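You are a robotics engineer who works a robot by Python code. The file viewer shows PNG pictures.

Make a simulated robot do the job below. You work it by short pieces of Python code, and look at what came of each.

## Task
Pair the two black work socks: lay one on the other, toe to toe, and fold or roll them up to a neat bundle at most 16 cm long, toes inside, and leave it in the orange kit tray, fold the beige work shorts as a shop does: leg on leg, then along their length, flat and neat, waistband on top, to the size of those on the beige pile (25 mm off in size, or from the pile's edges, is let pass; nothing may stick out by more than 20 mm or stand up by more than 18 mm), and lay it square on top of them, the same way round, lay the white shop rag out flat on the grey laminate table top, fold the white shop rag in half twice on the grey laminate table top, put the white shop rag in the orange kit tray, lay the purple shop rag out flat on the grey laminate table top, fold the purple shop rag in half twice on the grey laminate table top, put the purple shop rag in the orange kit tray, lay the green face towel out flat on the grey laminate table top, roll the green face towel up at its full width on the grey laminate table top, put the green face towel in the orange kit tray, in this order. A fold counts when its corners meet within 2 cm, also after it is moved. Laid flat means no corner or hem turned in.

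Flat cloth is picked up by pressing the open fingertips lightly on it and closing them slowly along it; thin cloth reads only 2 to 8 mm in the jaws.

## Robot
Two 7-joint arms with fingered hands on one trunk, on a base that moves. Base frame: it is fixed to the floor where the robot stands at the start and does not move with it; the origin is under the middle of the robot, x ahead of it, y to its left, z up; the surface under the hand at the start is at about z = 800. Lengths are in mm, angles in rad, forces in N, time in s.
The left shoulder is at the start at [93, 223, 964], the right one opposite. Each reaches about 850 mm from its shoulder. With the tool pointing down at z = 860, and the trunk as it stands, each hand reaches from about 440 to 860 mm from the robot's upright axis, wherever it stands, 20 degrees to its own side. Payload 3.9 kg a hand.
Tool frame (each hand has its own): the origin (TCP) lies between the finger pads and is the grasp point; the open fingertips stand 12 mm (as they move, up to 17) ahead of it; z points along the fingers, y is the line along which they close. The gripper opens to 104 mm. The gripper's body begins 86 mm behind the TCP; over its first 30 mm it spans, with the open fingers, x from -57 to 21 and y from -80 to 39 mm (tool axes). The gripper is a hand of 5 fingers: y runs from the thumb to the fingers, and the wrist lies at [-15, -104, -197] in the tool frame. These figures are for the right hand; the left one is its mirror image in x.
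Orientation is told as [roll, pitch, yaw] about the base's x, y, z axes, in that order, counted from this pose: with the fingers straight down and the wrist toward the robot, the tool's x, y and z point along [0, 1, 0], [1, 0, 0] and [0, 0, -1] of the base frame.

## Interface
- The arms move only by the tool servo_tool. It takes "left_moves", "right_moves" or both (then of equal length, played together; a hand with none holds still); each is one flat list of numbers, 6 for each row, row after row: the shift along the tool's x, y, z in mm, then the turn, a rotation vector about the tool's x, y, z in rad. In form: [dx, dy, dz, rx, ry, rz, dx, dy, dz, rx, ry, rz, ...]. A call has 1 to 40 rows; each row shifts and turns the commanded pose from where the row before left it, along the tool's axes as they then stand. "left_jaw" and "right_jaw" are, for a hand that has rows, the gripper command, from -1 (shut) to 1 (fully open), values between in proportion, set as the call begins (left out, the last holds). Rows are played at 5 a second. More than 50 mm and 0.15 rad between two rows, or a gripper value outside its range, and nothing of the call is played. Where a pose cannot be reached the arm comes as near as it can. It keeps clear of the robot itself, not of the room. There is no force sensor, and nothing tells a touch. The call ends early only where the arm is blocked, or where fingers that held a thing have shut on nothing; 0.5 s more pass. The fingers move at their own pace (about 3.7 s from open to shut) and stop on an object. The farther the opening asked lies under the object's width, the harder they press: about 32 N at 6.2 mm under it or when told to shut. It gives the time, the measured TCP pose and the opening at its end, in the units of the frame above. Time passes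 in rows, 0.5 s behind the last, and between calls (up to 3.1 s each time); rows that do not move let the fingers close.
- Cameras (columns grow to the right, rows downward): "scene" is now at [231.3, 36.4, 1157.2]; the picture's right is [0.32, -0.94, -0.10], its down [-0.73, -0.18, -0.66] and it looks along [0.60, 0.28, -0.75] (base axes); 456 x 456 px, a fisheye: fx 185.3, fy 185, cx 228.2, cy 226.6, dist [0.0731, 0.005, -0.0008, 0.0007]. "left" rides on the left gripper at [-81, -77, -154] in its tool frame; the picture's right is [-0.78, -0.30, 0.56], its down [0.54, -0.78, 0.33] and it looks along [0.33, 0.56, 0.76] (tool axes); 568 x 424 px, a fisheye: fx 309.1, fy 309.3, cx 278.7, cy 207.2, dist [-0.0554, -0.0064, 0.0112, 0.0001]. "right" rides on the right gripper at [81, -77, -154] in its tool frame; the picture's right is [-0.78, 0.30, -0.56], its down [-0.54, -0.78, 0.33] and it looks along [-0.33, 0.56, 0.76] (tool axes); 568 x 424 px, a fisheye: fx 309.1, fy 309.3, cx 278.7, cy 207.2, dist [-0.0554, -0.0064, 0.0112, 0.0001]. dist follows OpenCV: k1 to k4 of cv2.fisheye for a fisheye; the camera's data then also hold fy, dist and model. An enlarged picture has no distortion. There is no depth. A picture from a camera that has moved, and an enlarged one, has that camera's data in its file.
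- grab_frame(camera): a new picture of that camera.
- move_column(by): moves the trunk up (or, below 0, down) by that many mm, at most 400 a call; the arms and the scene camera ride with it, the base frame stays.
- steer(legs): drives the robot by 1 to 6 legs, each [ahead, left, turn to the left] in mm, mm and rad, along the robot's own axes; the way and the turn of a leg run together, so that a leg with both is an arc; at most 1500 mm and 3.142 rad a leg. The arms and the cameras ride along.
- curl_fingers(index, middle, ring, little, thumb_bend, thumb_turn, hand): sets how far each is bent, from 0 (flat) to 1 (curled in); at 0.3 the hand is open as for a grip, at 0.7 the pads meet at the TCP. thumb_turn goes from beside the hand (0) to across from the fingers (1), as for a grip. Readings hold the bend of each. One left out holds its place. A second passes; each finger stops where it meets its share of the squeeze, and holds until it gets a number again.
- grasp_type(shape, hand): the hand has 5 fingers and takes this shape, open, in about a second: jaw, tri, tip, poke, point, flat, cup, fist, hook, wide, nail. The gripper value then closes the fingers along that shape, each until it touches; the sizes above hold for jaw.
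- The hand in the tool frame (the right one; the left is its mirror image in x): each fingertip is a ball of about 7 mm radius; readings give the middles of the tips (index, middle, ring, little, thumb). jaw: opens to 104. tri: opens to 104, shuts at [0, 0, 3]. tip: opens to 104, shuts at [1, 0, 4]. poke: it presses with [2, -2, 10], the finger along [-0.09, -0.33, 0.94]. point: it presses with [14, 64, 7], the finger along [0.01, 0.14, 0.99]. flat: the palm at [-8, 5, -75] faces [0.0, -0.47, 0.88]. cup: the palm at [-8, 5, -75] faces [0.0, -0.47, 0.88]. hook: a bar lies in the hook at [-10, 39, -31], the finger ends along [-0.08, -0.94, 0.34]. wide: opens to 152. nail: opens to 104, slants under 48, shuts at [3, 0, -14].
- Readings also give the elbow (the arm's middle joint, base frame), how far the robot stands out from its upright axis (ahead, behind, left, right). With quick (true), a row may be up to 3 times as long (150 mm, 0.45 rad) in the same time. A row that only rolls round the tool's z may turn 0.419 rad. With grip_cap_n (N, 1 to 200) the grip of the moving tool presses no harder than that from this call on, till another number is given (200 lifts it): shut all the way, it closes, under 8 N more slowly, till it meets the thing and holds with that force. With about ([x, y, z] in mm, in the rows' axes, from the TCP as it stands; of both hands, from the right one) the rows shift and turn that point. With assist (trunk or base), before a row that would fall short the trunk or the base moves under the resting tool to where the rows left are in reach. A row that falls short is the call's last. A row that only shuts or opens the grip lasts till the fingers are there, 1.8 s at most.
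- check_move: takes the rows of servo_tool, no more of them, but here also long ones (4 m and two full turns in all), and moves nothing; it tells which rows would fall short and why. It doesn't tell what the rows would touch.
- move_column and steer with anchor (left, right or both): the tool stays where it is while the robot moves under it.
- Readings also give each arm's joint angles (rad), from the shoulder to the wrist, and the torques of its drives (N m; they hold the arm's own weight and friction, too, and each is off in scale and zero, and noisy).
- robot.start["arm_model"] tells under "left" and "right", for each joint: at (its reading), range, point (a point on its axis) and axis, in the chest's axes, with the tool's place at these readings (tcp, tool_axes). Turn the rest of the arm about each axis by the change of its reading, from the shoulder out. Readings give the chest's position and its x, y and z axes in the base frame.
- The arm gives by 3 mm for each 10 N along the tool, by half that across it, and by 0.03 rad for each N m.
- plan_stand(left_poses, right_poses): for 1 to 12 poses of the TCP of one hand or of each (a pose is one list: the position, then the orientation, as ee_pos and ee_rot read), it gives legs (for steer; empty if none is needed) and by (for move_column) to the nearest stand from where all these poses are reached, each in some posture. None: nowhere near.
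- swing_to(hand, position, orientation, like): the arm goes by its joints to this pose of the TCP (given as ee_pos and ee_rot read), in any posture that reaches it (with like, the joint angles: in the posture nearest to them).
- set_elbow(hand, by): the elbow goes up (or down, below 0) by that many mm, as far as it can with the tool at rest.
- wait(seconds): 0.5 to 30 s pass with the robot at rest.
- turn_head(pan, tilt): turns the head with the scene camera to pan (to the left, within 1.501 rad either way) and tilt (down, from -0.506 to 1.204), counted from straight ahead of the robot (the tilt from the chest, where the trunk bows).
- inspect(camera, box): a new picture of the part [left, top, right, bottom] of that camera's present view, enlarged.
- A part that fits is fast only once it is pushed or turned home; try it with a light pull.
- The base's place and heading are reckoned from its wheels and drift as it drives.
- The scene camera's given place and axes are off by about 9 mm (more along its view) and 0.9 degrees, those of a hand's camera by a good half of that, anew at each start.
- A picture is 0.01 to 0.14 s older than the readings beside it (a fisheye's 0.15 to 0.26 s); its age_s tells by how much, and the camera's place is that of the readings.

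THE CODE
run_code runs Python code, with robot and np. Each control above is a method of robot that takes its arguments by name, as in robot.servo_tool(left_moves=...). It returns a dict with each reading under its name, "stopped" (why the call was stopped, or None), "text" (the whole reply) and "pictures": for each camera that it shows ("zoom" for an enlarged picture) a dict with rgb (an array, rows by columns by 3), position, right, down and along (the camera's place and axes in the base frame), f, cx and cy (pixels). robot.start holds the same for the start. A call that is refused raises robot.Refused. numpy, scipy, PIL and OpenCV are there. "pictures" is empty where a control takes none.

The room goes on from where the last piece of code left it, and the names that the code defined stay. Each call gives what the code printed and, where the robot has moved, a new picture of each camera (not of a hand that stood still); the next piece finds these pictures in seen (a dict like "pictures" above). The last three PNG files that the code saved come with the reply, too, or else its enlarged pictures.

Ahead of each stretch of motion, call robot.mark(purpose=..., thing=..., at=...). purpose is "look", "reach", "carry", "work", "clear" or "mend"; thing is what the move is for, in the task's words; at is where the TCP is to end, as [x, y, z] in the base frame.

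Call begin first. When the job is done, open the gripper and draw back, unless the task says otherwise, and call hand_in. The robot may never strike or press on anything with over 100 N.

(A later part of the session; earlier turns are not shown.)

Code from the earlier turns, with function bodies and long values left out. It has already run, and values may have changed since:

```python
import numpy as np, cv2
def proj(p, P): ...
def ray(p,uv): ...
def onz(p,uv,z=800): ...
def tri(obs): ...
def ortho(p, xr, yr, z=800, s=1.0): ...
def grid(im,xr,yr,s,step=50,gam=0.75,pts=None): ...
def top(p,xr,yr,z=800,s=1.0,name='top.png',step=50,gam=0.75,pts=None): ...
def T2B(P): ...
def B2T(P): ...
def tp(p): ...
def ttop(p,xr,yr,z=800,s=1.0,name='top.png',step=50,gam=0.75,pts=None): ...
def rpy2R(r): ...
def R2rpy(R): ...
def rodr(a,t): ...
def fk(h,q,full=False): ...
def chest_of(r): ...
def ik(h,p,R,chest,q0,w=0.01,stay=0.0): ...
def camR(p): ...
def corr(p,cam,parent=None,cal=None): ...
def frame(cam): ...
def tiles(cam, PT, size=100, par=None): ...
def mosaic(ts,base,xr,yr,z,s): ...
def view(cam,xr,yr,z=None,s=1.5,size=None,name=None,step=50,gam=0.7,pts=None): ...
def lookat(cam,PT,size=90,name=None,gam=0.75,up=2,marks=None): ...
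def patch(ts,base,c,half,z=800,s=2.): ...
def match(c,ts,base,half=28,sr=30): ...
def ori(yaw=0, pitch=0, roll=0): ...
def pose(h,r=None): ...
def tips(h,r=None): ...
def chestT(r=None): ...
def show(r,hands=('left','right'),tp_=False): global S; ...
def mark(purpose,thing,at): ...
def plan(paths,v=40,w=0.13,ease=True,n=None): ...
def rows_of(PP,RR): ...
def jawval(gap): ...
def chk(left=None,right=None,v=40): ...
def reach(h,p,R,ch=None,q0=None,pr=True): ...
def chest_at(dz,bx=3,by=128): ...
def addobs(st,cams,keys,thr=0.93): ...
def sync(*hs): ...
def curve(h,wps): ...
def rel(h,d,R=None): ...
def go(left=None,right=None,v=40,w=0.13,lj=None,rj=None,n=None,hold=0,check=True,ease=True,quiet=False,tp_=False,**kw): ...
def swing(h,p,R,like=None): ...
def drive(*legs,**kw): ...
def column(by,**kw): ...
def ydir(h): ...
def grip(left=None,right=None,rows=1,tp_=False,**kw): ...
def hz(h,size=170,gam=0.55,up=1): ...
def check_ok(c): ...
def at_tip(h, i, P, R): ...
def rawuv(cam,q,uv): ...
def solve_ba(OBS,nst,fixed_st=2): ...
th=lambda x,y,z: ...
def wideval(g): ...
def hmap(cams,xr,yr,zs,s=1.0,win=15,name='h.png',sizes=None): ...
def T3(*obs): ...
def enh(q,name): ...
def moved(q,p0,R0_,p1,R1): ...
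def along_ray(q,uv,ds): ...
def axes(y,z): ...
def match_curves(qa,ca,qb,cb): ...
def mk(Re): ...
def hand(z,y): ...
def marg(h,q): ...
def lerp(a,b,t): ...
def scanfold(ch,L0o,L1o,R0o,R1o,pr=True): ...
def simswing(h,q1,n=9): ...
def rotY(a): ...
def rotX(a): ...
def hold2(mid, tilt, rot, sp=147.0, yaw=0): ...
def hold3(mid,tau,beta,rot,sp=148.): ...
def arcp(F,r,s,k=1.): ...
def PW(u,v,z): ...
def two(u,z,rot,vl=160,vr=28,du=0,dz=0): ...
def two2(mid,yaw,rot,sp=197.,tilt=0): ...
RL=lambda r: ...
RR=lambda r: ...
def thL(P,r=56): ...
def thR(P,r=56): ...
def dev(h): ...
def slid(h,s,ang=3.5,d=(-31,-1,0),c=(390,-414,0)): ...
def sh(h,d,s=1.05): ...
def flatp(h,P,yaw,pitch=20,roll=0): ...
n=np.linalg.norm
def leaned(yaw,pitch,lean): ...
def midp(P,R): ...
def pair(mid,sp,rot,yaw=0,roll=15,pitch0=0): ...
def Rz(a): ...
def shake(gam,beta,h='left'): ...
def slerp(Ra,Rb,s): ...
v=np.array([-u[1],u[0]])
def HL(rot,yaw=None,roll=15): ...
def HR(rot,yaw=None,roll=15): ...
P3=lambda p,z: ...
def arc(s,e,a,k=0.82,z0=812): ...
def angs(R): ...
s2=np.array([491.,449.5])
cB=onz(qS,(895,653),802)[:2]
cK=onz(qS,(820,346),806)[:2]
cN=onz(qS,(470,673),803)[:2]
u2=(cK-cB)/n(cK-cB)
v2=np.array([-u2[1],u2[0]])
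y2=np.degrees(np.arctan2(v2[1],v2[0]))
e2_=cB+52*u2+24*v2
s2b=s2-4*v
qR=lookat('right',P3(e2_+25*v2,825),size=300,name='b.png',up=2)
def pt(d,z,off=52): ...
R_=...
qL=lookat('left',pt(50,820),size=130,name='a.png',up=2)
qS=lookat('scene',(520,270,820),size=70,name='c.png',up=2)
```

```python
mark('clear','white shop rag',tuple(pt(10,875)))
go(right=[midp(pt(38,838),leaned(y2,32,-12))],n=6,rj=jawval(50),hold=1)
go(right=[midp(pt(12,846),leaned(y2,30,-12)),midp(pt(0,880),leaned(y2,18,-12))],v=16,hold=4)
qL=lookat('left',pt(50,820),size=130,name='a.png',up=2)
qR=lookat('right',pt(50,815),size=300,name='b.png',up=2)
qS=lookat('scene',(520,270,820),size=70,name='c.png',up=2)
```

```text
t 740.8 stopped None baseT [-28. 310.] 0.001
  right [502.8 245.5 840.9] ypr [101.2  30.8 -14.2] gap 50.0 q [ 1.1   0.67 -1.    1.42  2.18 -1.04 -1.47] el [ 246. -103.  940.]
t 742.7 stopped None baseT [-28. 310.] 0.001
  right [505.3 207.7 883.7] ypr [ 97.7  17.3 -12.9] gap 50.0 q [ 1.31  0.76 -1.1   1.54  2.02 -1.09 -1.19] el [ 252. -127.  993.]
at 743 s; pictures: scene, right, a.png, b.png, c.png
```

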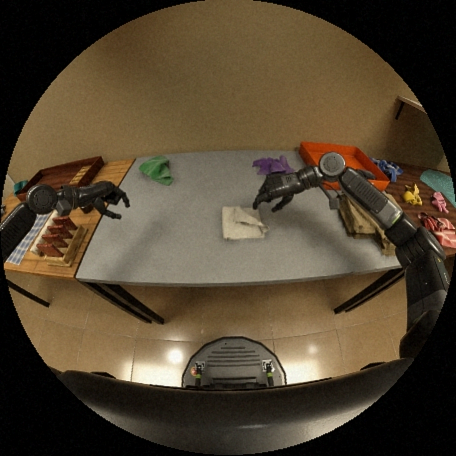

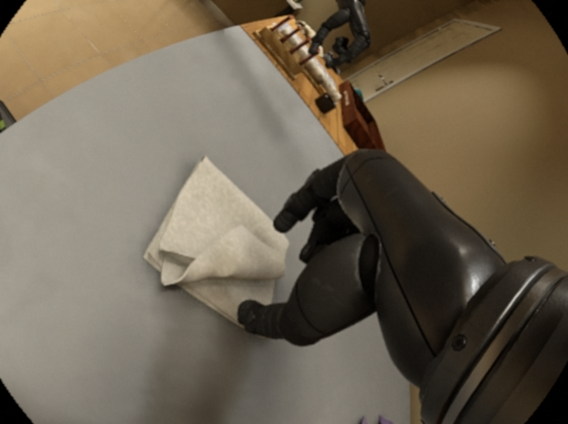

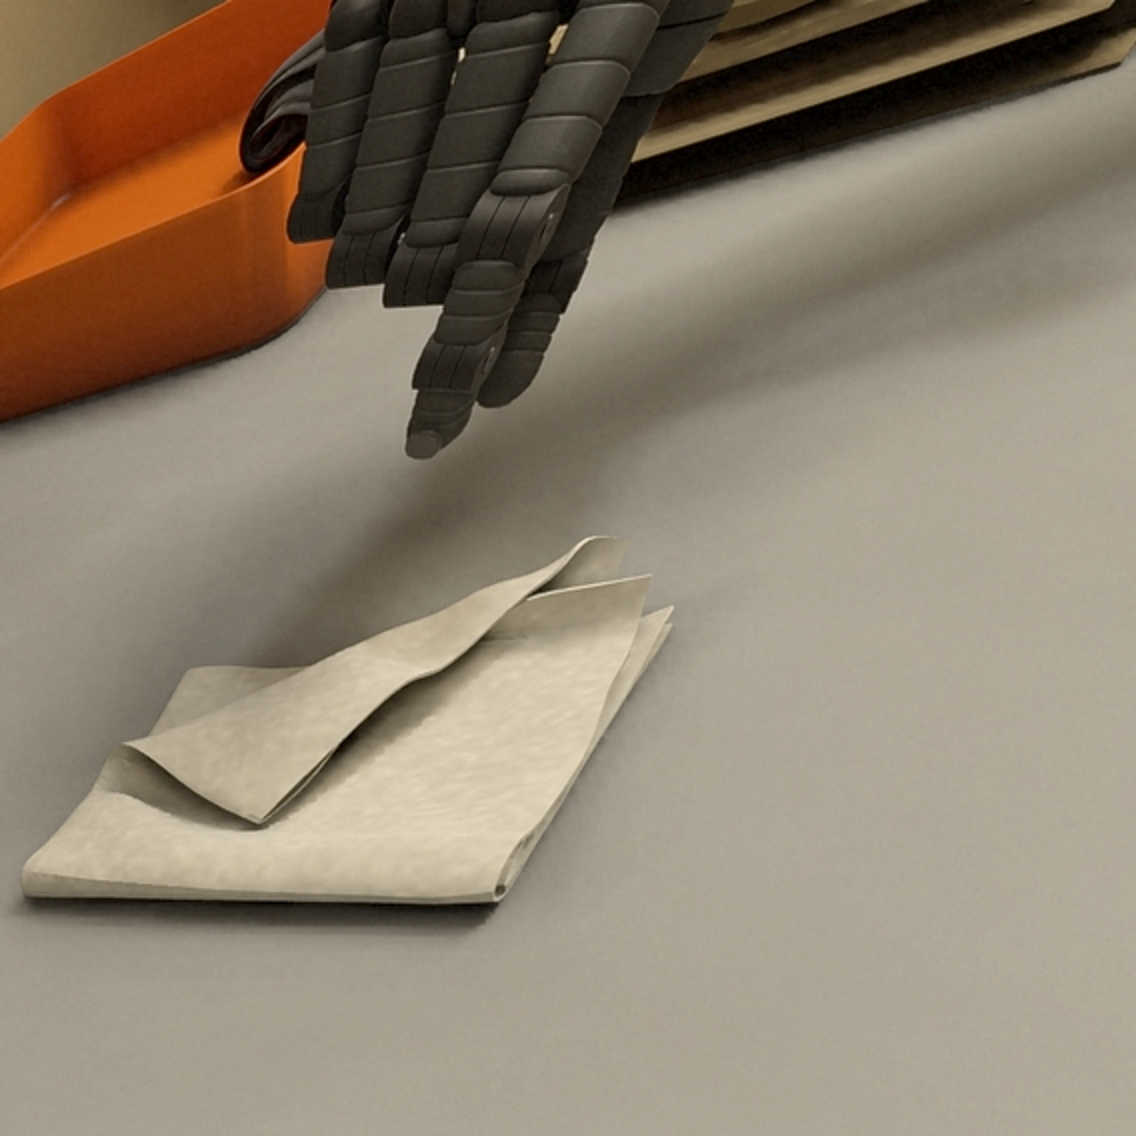

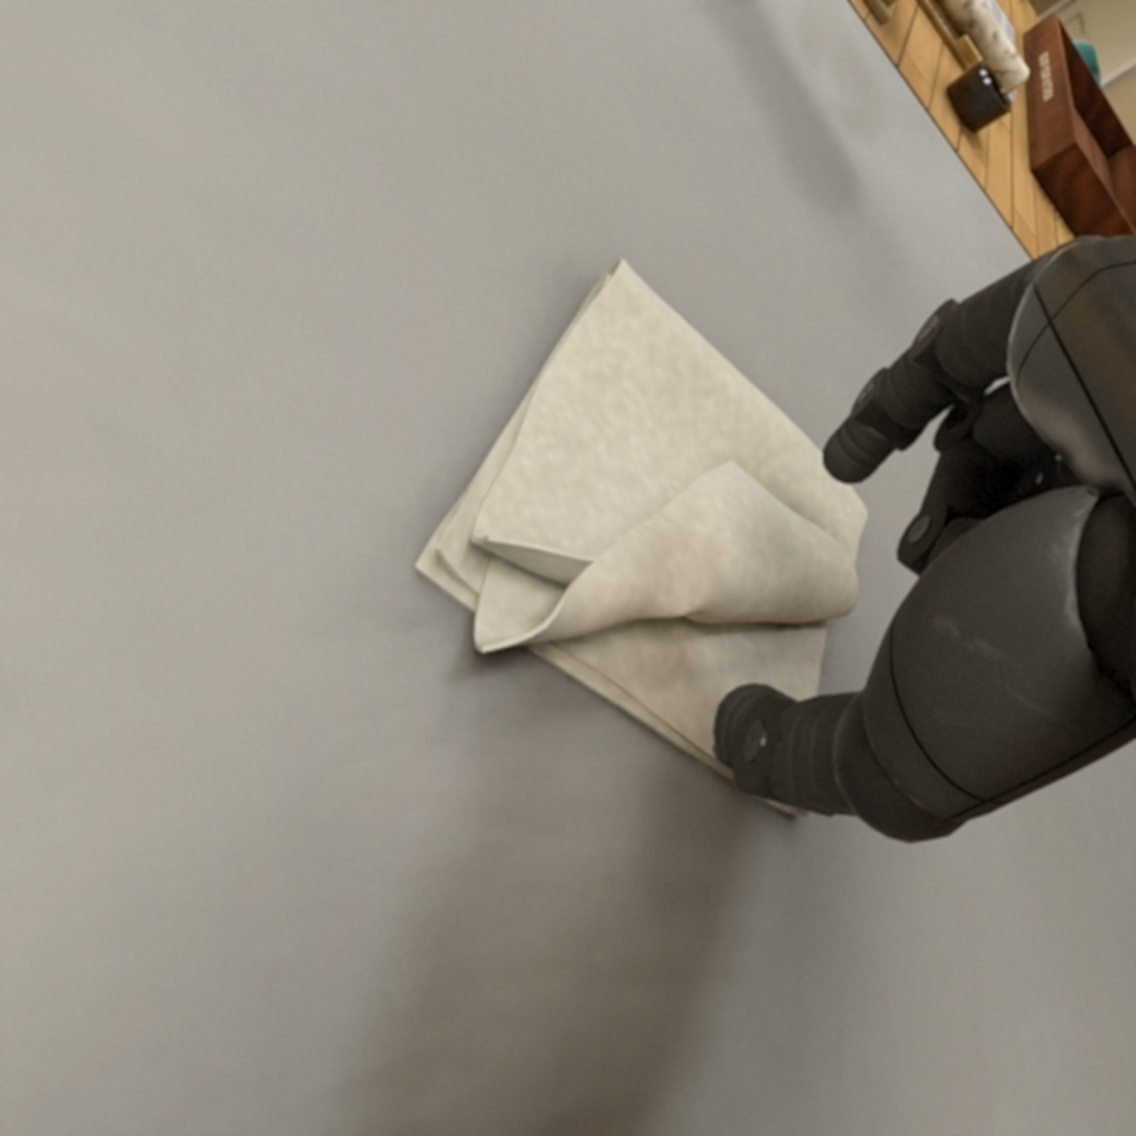

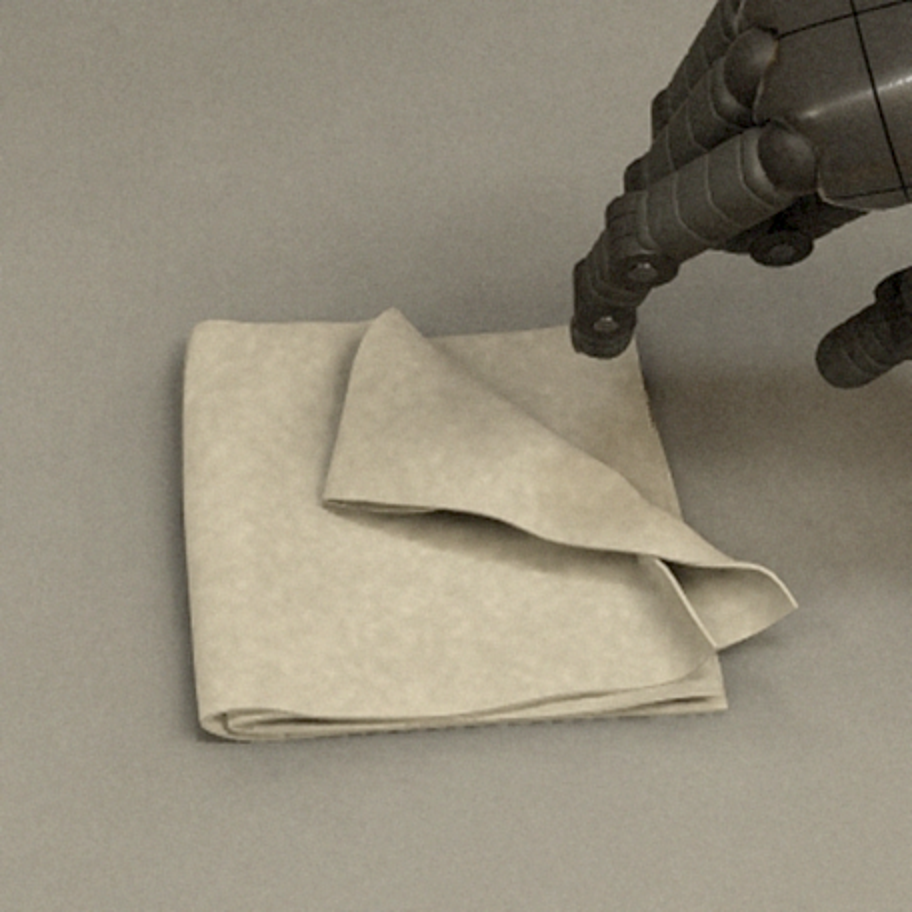

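```python
print('tip',T3((qS,(324,499)),(qL,(258,824)),(qR,(728,463))))
print('edge',T3((qS,(470,513)),(qL,(400,685))))
print('edge2',T3((qS,(420,506)),(qL,(340,740))))
print('root',T3((qS,(392,310)),(qL,(124,743))))
print('inner corner',T3((qS,(797,605)),(qL,(627,541)),(qR,(481,650))))
print('outer corner',T3((qS,(717,650)),(qL,(651,576)),(qR,(473,540))))
print('B',T3((qS,(727,710)),(qL,(672,625)),(qR,(416,566))))
print('crease',T3((qS,(203,725)),(qL,(497,900))))
```

```text
[520.8 305.6 808.5] [1.  0.3 1. ]
tip [520.82 305.56 808.5 ]
[497.1 269.4 830.2] [0.1 0.1]
edge [497.08 269.39 830.2 ]
[508.2 281.  820.6] [0.1 0.1]
edge2 [508.2  281.02 820.55]
[574.3 285.3 826.6] [0.4 0.4]
root [574.29 285.29 826.56]
[473.  188.2 819.2] [1.4 0.9 0.8]
inner corner [473.01 188.19 819.24]
[459.4 209.5 819.1] [1.7 0.6 1.8]
outer corner [459.37 209.53 819.07]
[454.8 206.  801.5] [0.8 0.9 0.6]
B [454.77 206.   801.54]
[446.4 337.3 809.9] [1. 1.]
crease [446.36 337.33 809.9 ]
at 743 s; pictures: none, as the robot has not moved
```

```python
Rk=leaned(112,-14,-14)
IX=lambda g: np.array([0.6,g/2+7,4.4])
def ixp(P,R,g,h='right'): return (np.array(P,float)-R@IX(g),R)
mark('mend','white shop rag',tuple(ixp((590,214,820),Rk,76)[0]))
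R_=[ixp((480,275,872),leaned(104,0,-13),76),ixp((476,284,835),Rk,76),ixp((478,282,818.5),Rk,76)]
print(chk(right=R_+[ixp((590,214,820),Rk,76)])['text'][:100])
go(right=R_,v=20,rj=jawval(76))
go(right=[ixp(P,Rk,76) for P in ((508,268,818.5),(543,260,824),(568,240,829),(586,220,824),(590,212,820))],v=12)
go(right=[ixp((585,200,865),Rk,76)],v=20,hold=3)
qL=lookat('left',pt(50,820),size=130,name='a.png',up=2)
qR=lookat('right',pt(50,815),size=300,name='b.png',up=2)
qS=lookat('scene',(520,270,820),size=70,name='c.png',up=2)
```

```text
every row is in reach
right fingertips at the last pose, as now bent (base frame): [[489.0, 393.0, 8
t 744.5 stopped None baseT [-28. 310.] 0.001
  right [490.1 240.8 833.2] ypr [108.9 -13.9 -14.4] gap 75.3 q [ 1.5   0.56 -1.38  1.62  1.59 -1.23 -1.01] el [ 301.  -71. 1026.]
t 747.5 stopped None baseT [-28. 310.] 0.001
  right [602.2 171.6 835.8] ypr [108.9 -13.8 -14.4] gap 75.3 q [ 1.53  0.44 -1.32  1.03  1.71 -1.35 -1.48] el [ 319.  -36. 1034.]
t 748.9 stopped None baseT [-28. 310.] 0.001
  right [597.4 159.8 881.1] ypr [108.9 -13.8 -14.4] gap 75.3 q [ 1.61  0.48 -1.32  1.07  1.75 -1.41 -1.45] el [ 317.  -48. 1057.]
at 749 s; pictures: scene, right, a.png, b.png, c.png
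```

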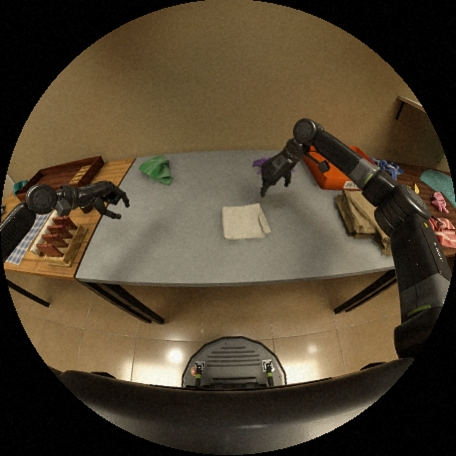

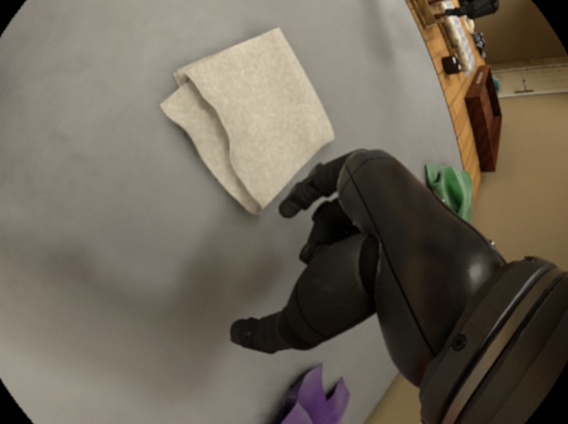

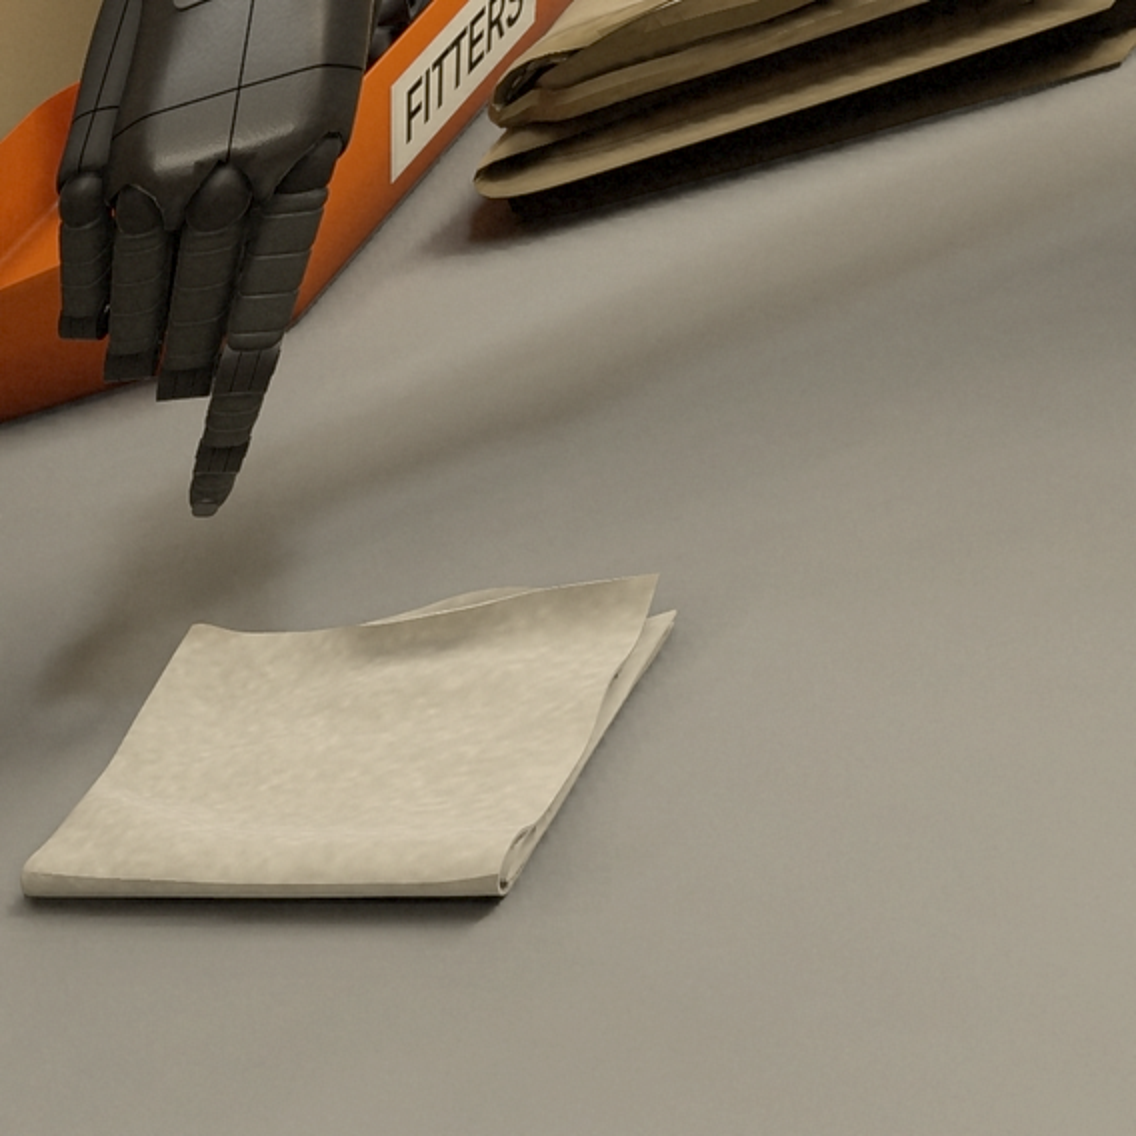

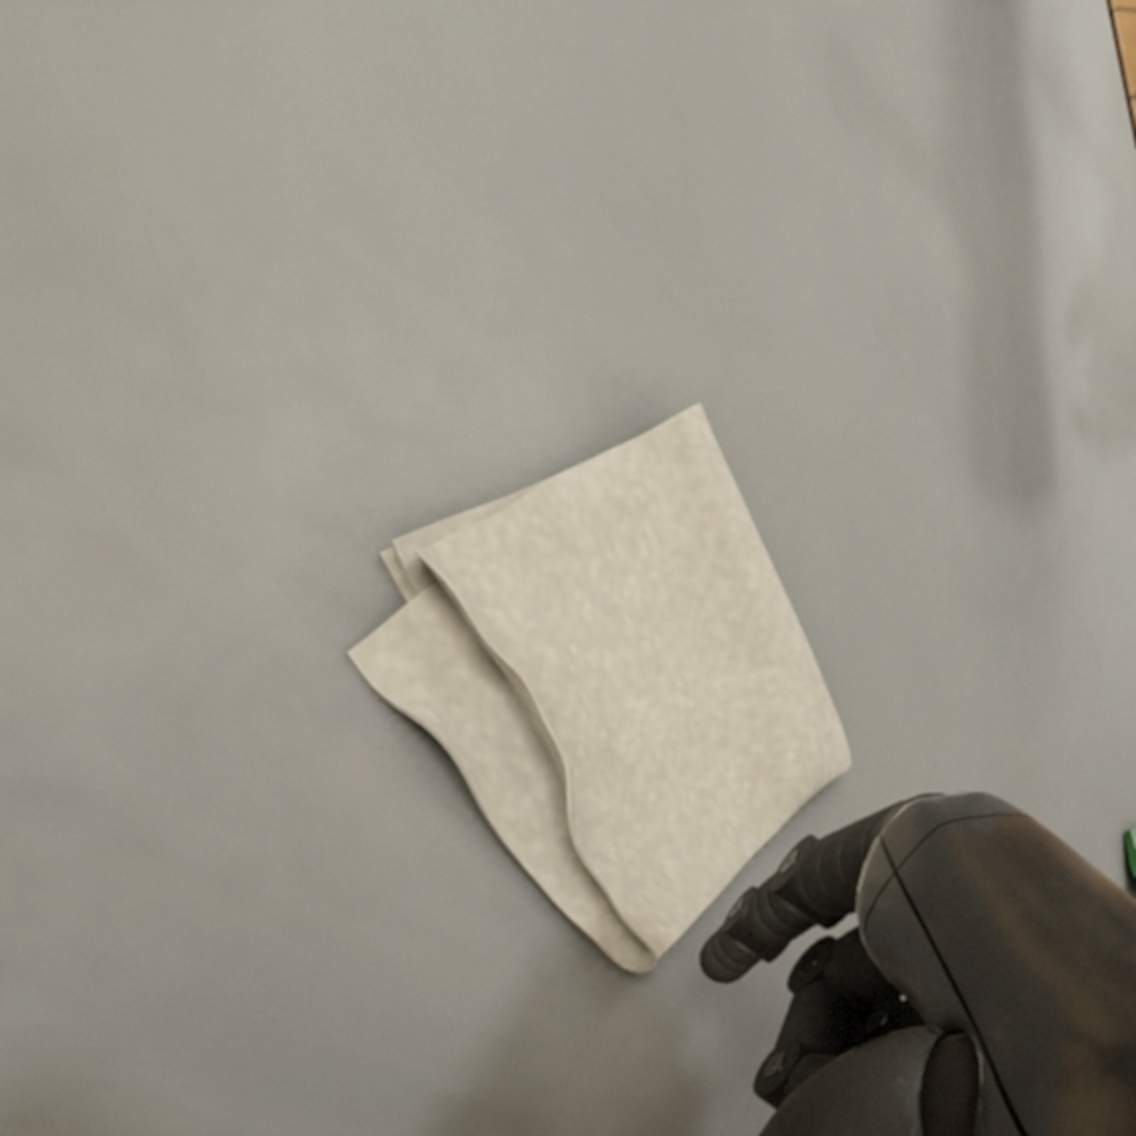

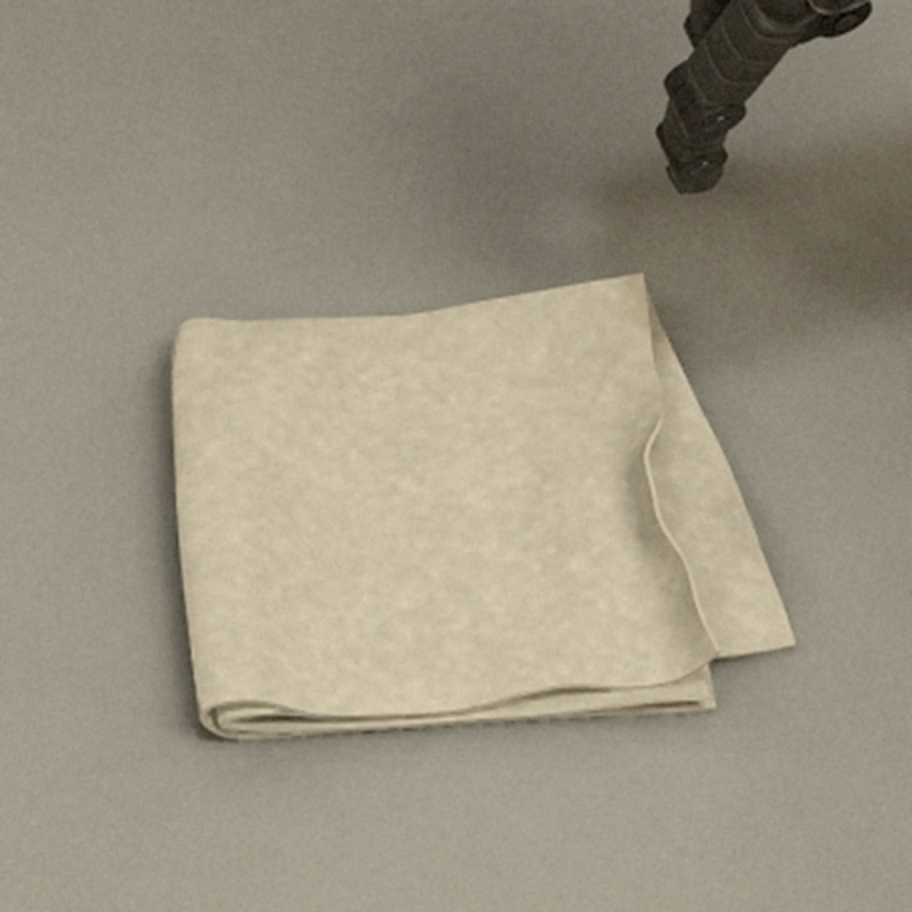

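```python
print('B',T3((qS,(716,708)),(qR,(380,554))),'C',T3((qS,(706,700)),(qR,(393,541))))
print('A',T3((qS,(717,652)),(qR,(416,552)),(qL,(658,574))))
print('D',T3((qS,(795,644)),(qR,(348,653))))
print('far top',T3((qS,(643,273)),(qR,(657,958)),(qL,(193,625))))
print('A edge',T3((qS,(648,460)),(qR,(560,770))),T3((qS,(675,545)),(qR,(510,670))))
v1=view('right',(420,620),(150,370),z=803,s=4,name='a.png',step=20)
v2=view('scene',(420,620),(150,370),z=803,s=4,name='b.png',step=20)
```

```text
[455.4 206.  801.6] [0.4 0.4]
[454.5 209.1 806.1] [0.5 0.5]
B [455.38 205.96 801.61] C [454.5  209.08 806.08]
[460.1 206.8 818. ] [0.9 0.9 1.3]
A [460.1  206.81 818.  ]
[474.8 183.  801.7] [0.6 0.6]
D [474.84 182.98 801.71]
[590.6 209.8 822.5] [1.  0.6 0.9]
far top [590.58 209.84 822.49]
[527.4 215.8 814.7] [0.3 0.3]
[495.9 213.9 818.1] [0.7 0.7]
A edge [527.43 215.82 814.69] [495.93 213.85 818.11]
at 749 s; pictures: a.png, b.png
```

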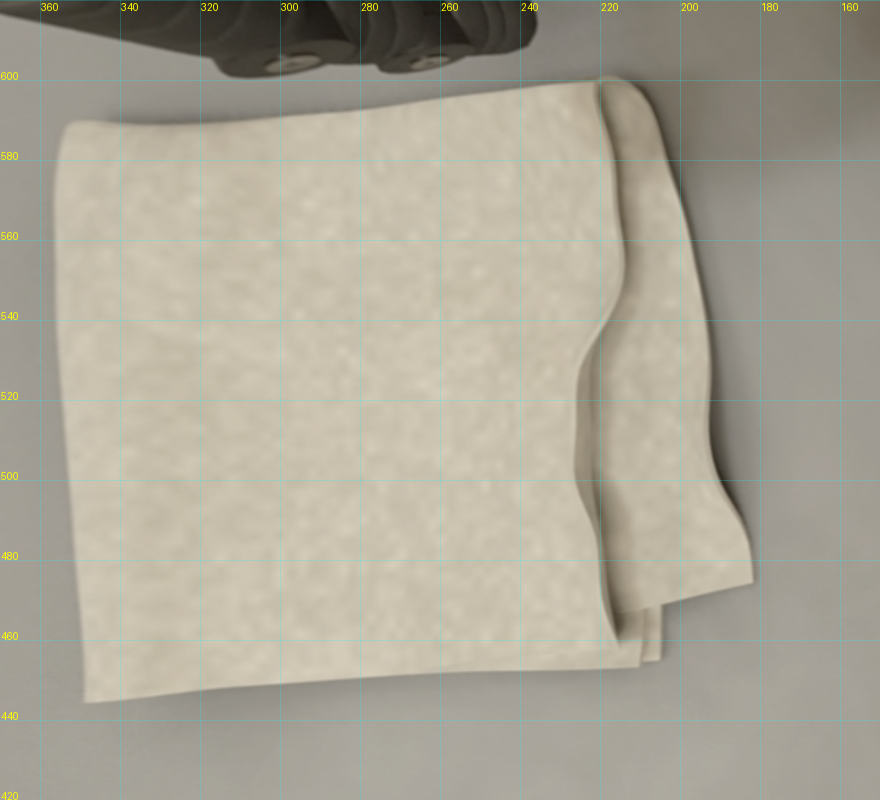

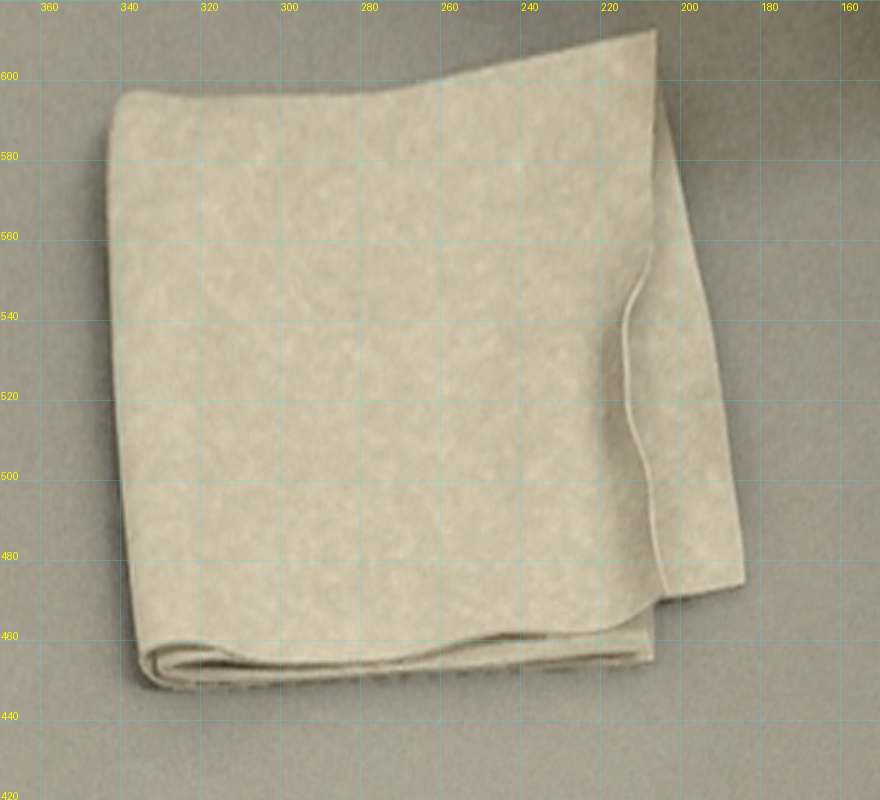

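```python
import inspect as _insp
print(pose('left'));print(pose('right'))
print(tips('right'))
v=view('left',(420,640),(150,380),z=805,s=4,name='a.png',step=20)
v=view('right',(420,640),(150,380),z=805,s=4,name='b.png',step=20)
v=view('scene',(400,1040),(-120,820),z=802,s=1.1,name='c.png',step=50)
```

```text
(array([467.6 , 630.39, 931.  ]), array([[ 0.53,  0.84,  0.15],
       [ 0.84, -0.48, -0.25],
       [-0.14,  0.26, -0.95]]))
(array([597.39, 159.82, 881.1 ]), array([[-0.9 , -0.31,  0.31],
       [-0.37,  0.92, -0.14],
       [-0.24, -0.24, -0.94]]))
[[584.29 200.61 865.58]
 [591.5  165.88 928.13]
 [604.73 170.27 940.98]
 [612.8  173.44 949.66]
 [612.26 116.77 888.92]]
at 749 s; pictures: a.png, b.png, c.png
```

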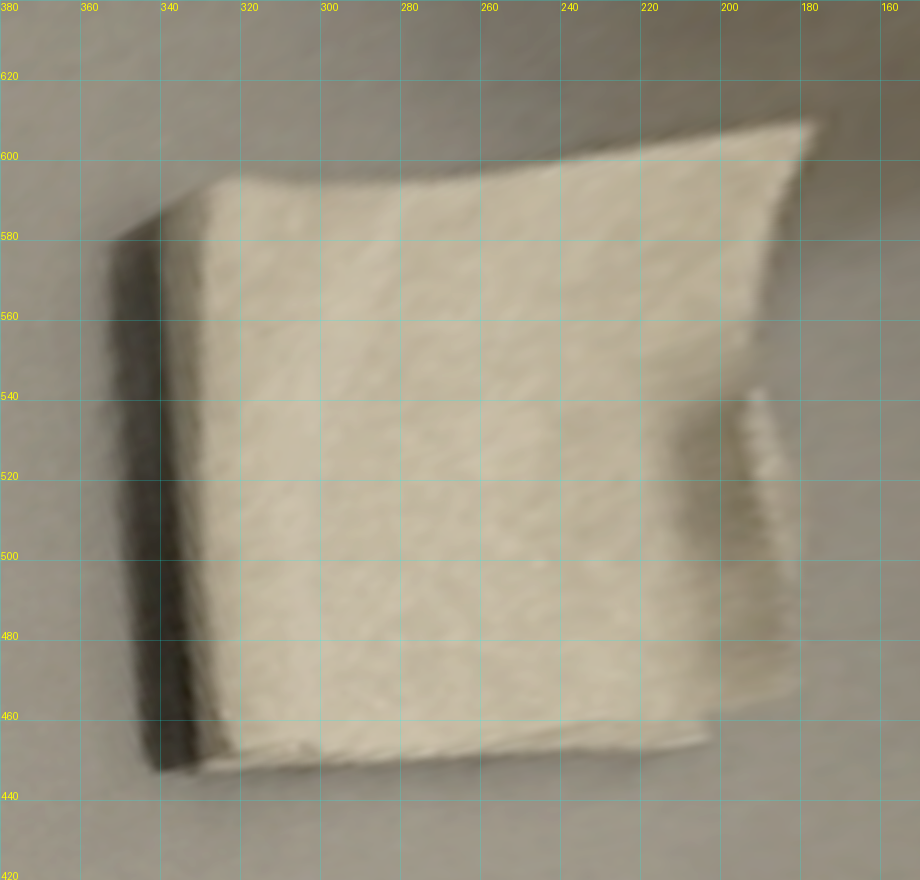

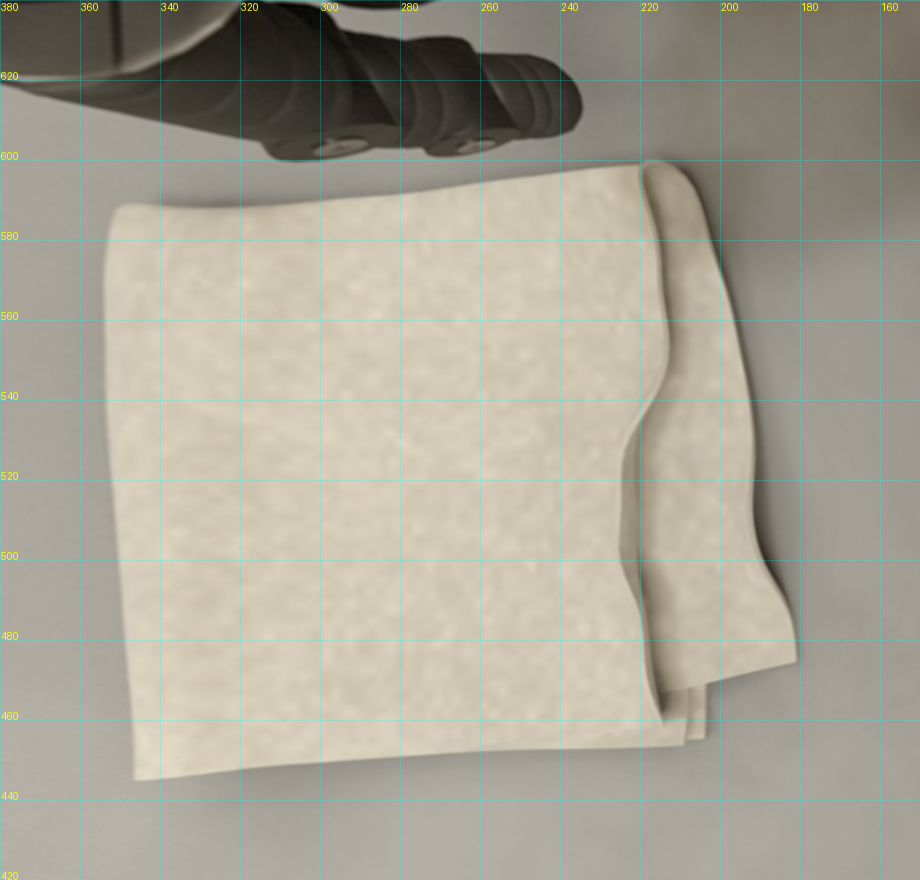

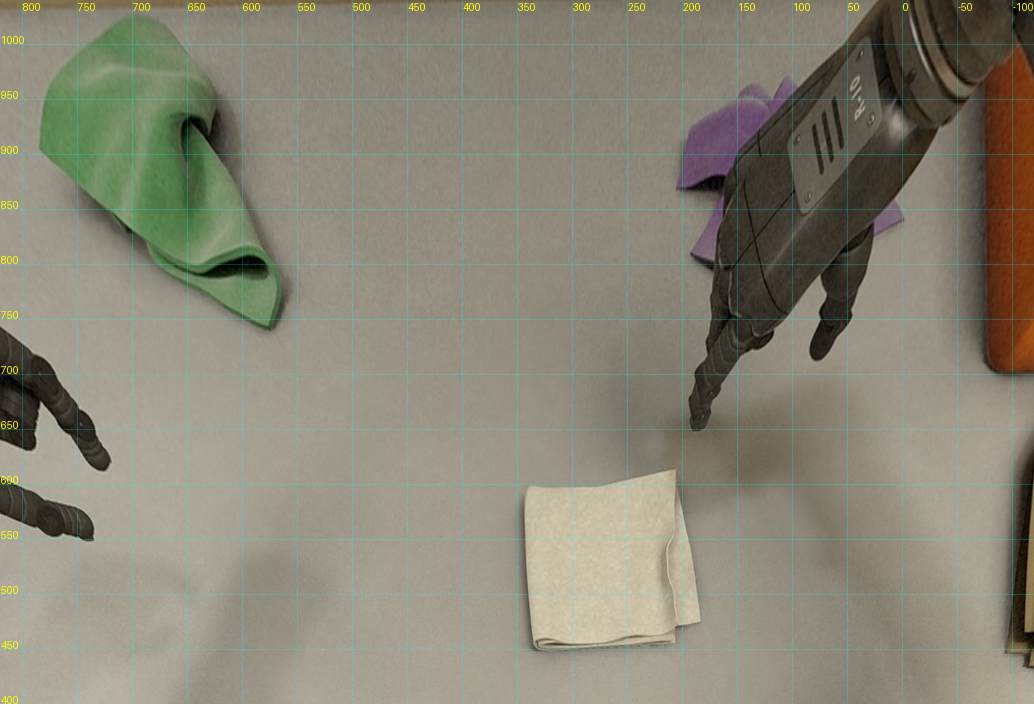

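```python
q1=lookat('scene',(470,205,806),size=50,name='a.png',up=2)
q2=lookat('right',(490,205,806),size=130,name='b.png',up=2)
q3=lookat('scene',(520,260,806),size=100,name='c.png',up=2)
```

```text
at 749 s; pictures: a.png, b.png, c.png
```

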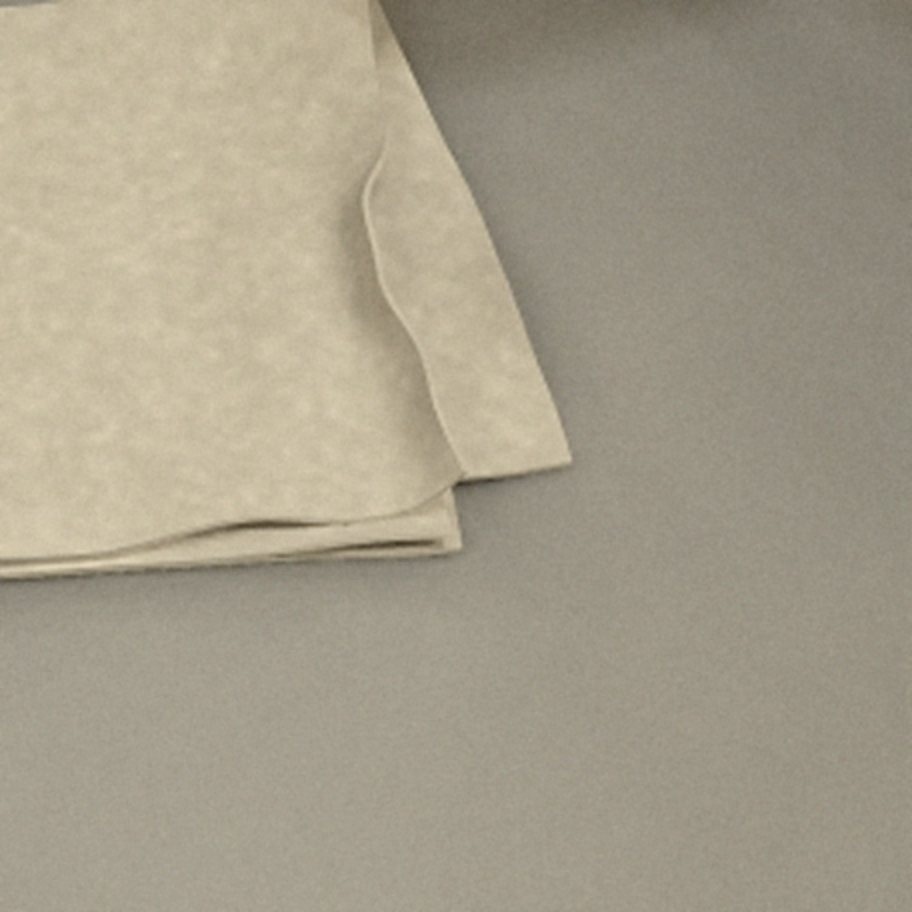

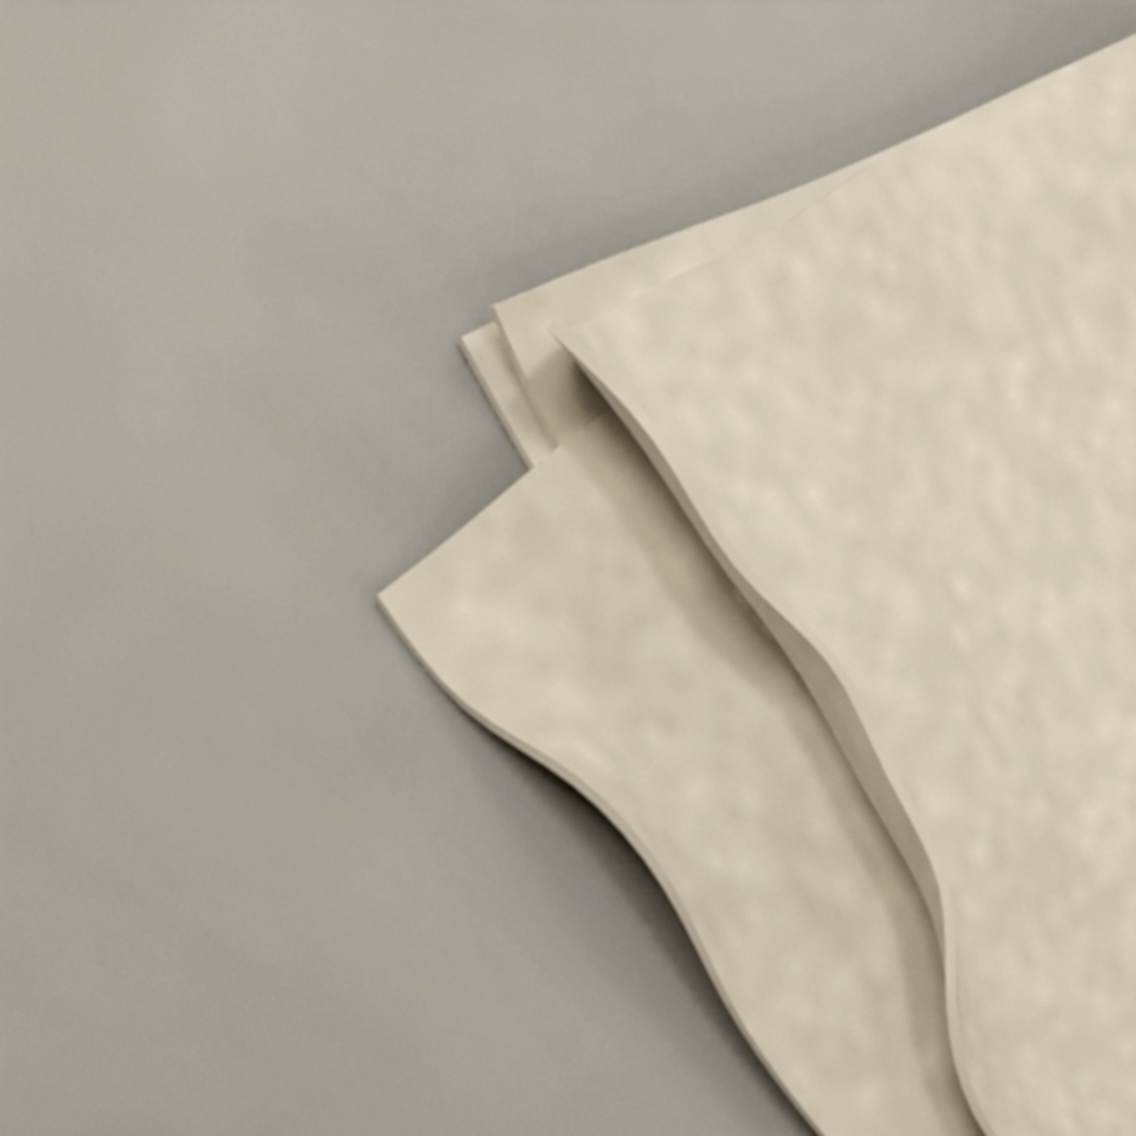

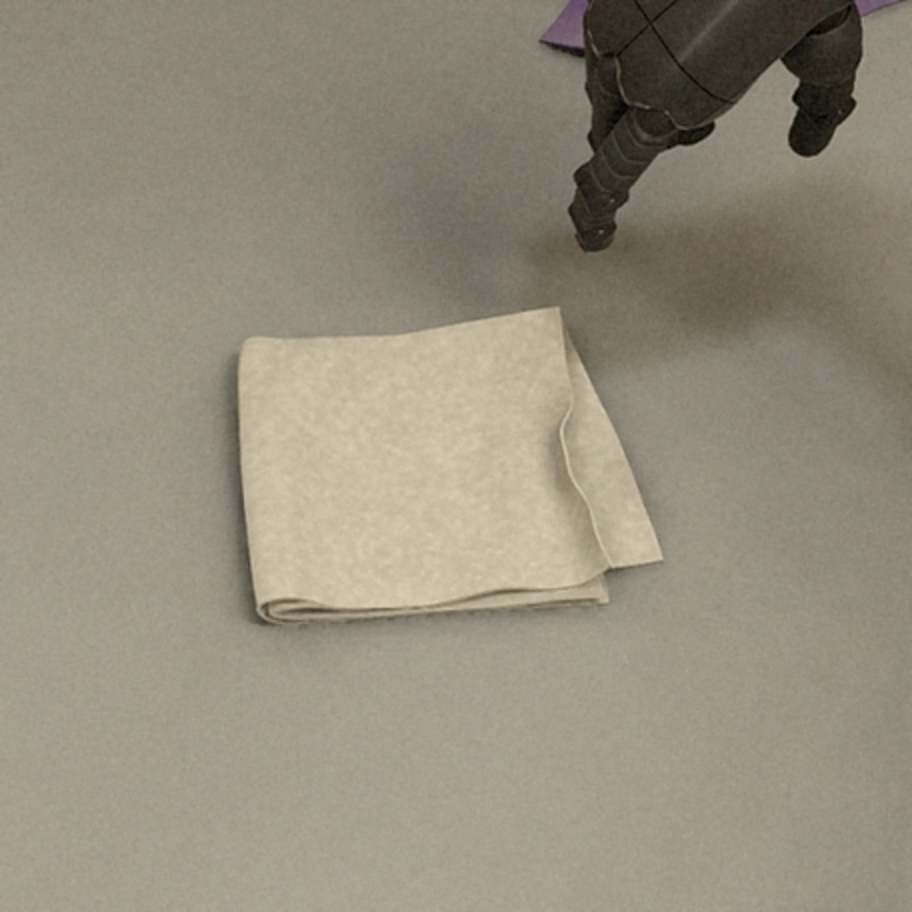

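```python
q1=lookat('scene',(450,325,806),size=24,name='a.png',up=2)
q2=lookat('left',(450,325,806),size=70,name='b.png',up=2)
q3=lookat('right',(590,215,810),size=130,name='c.png',up=1)
```

```text
at 749 s; pictures: a.png, b.png, c.png
```

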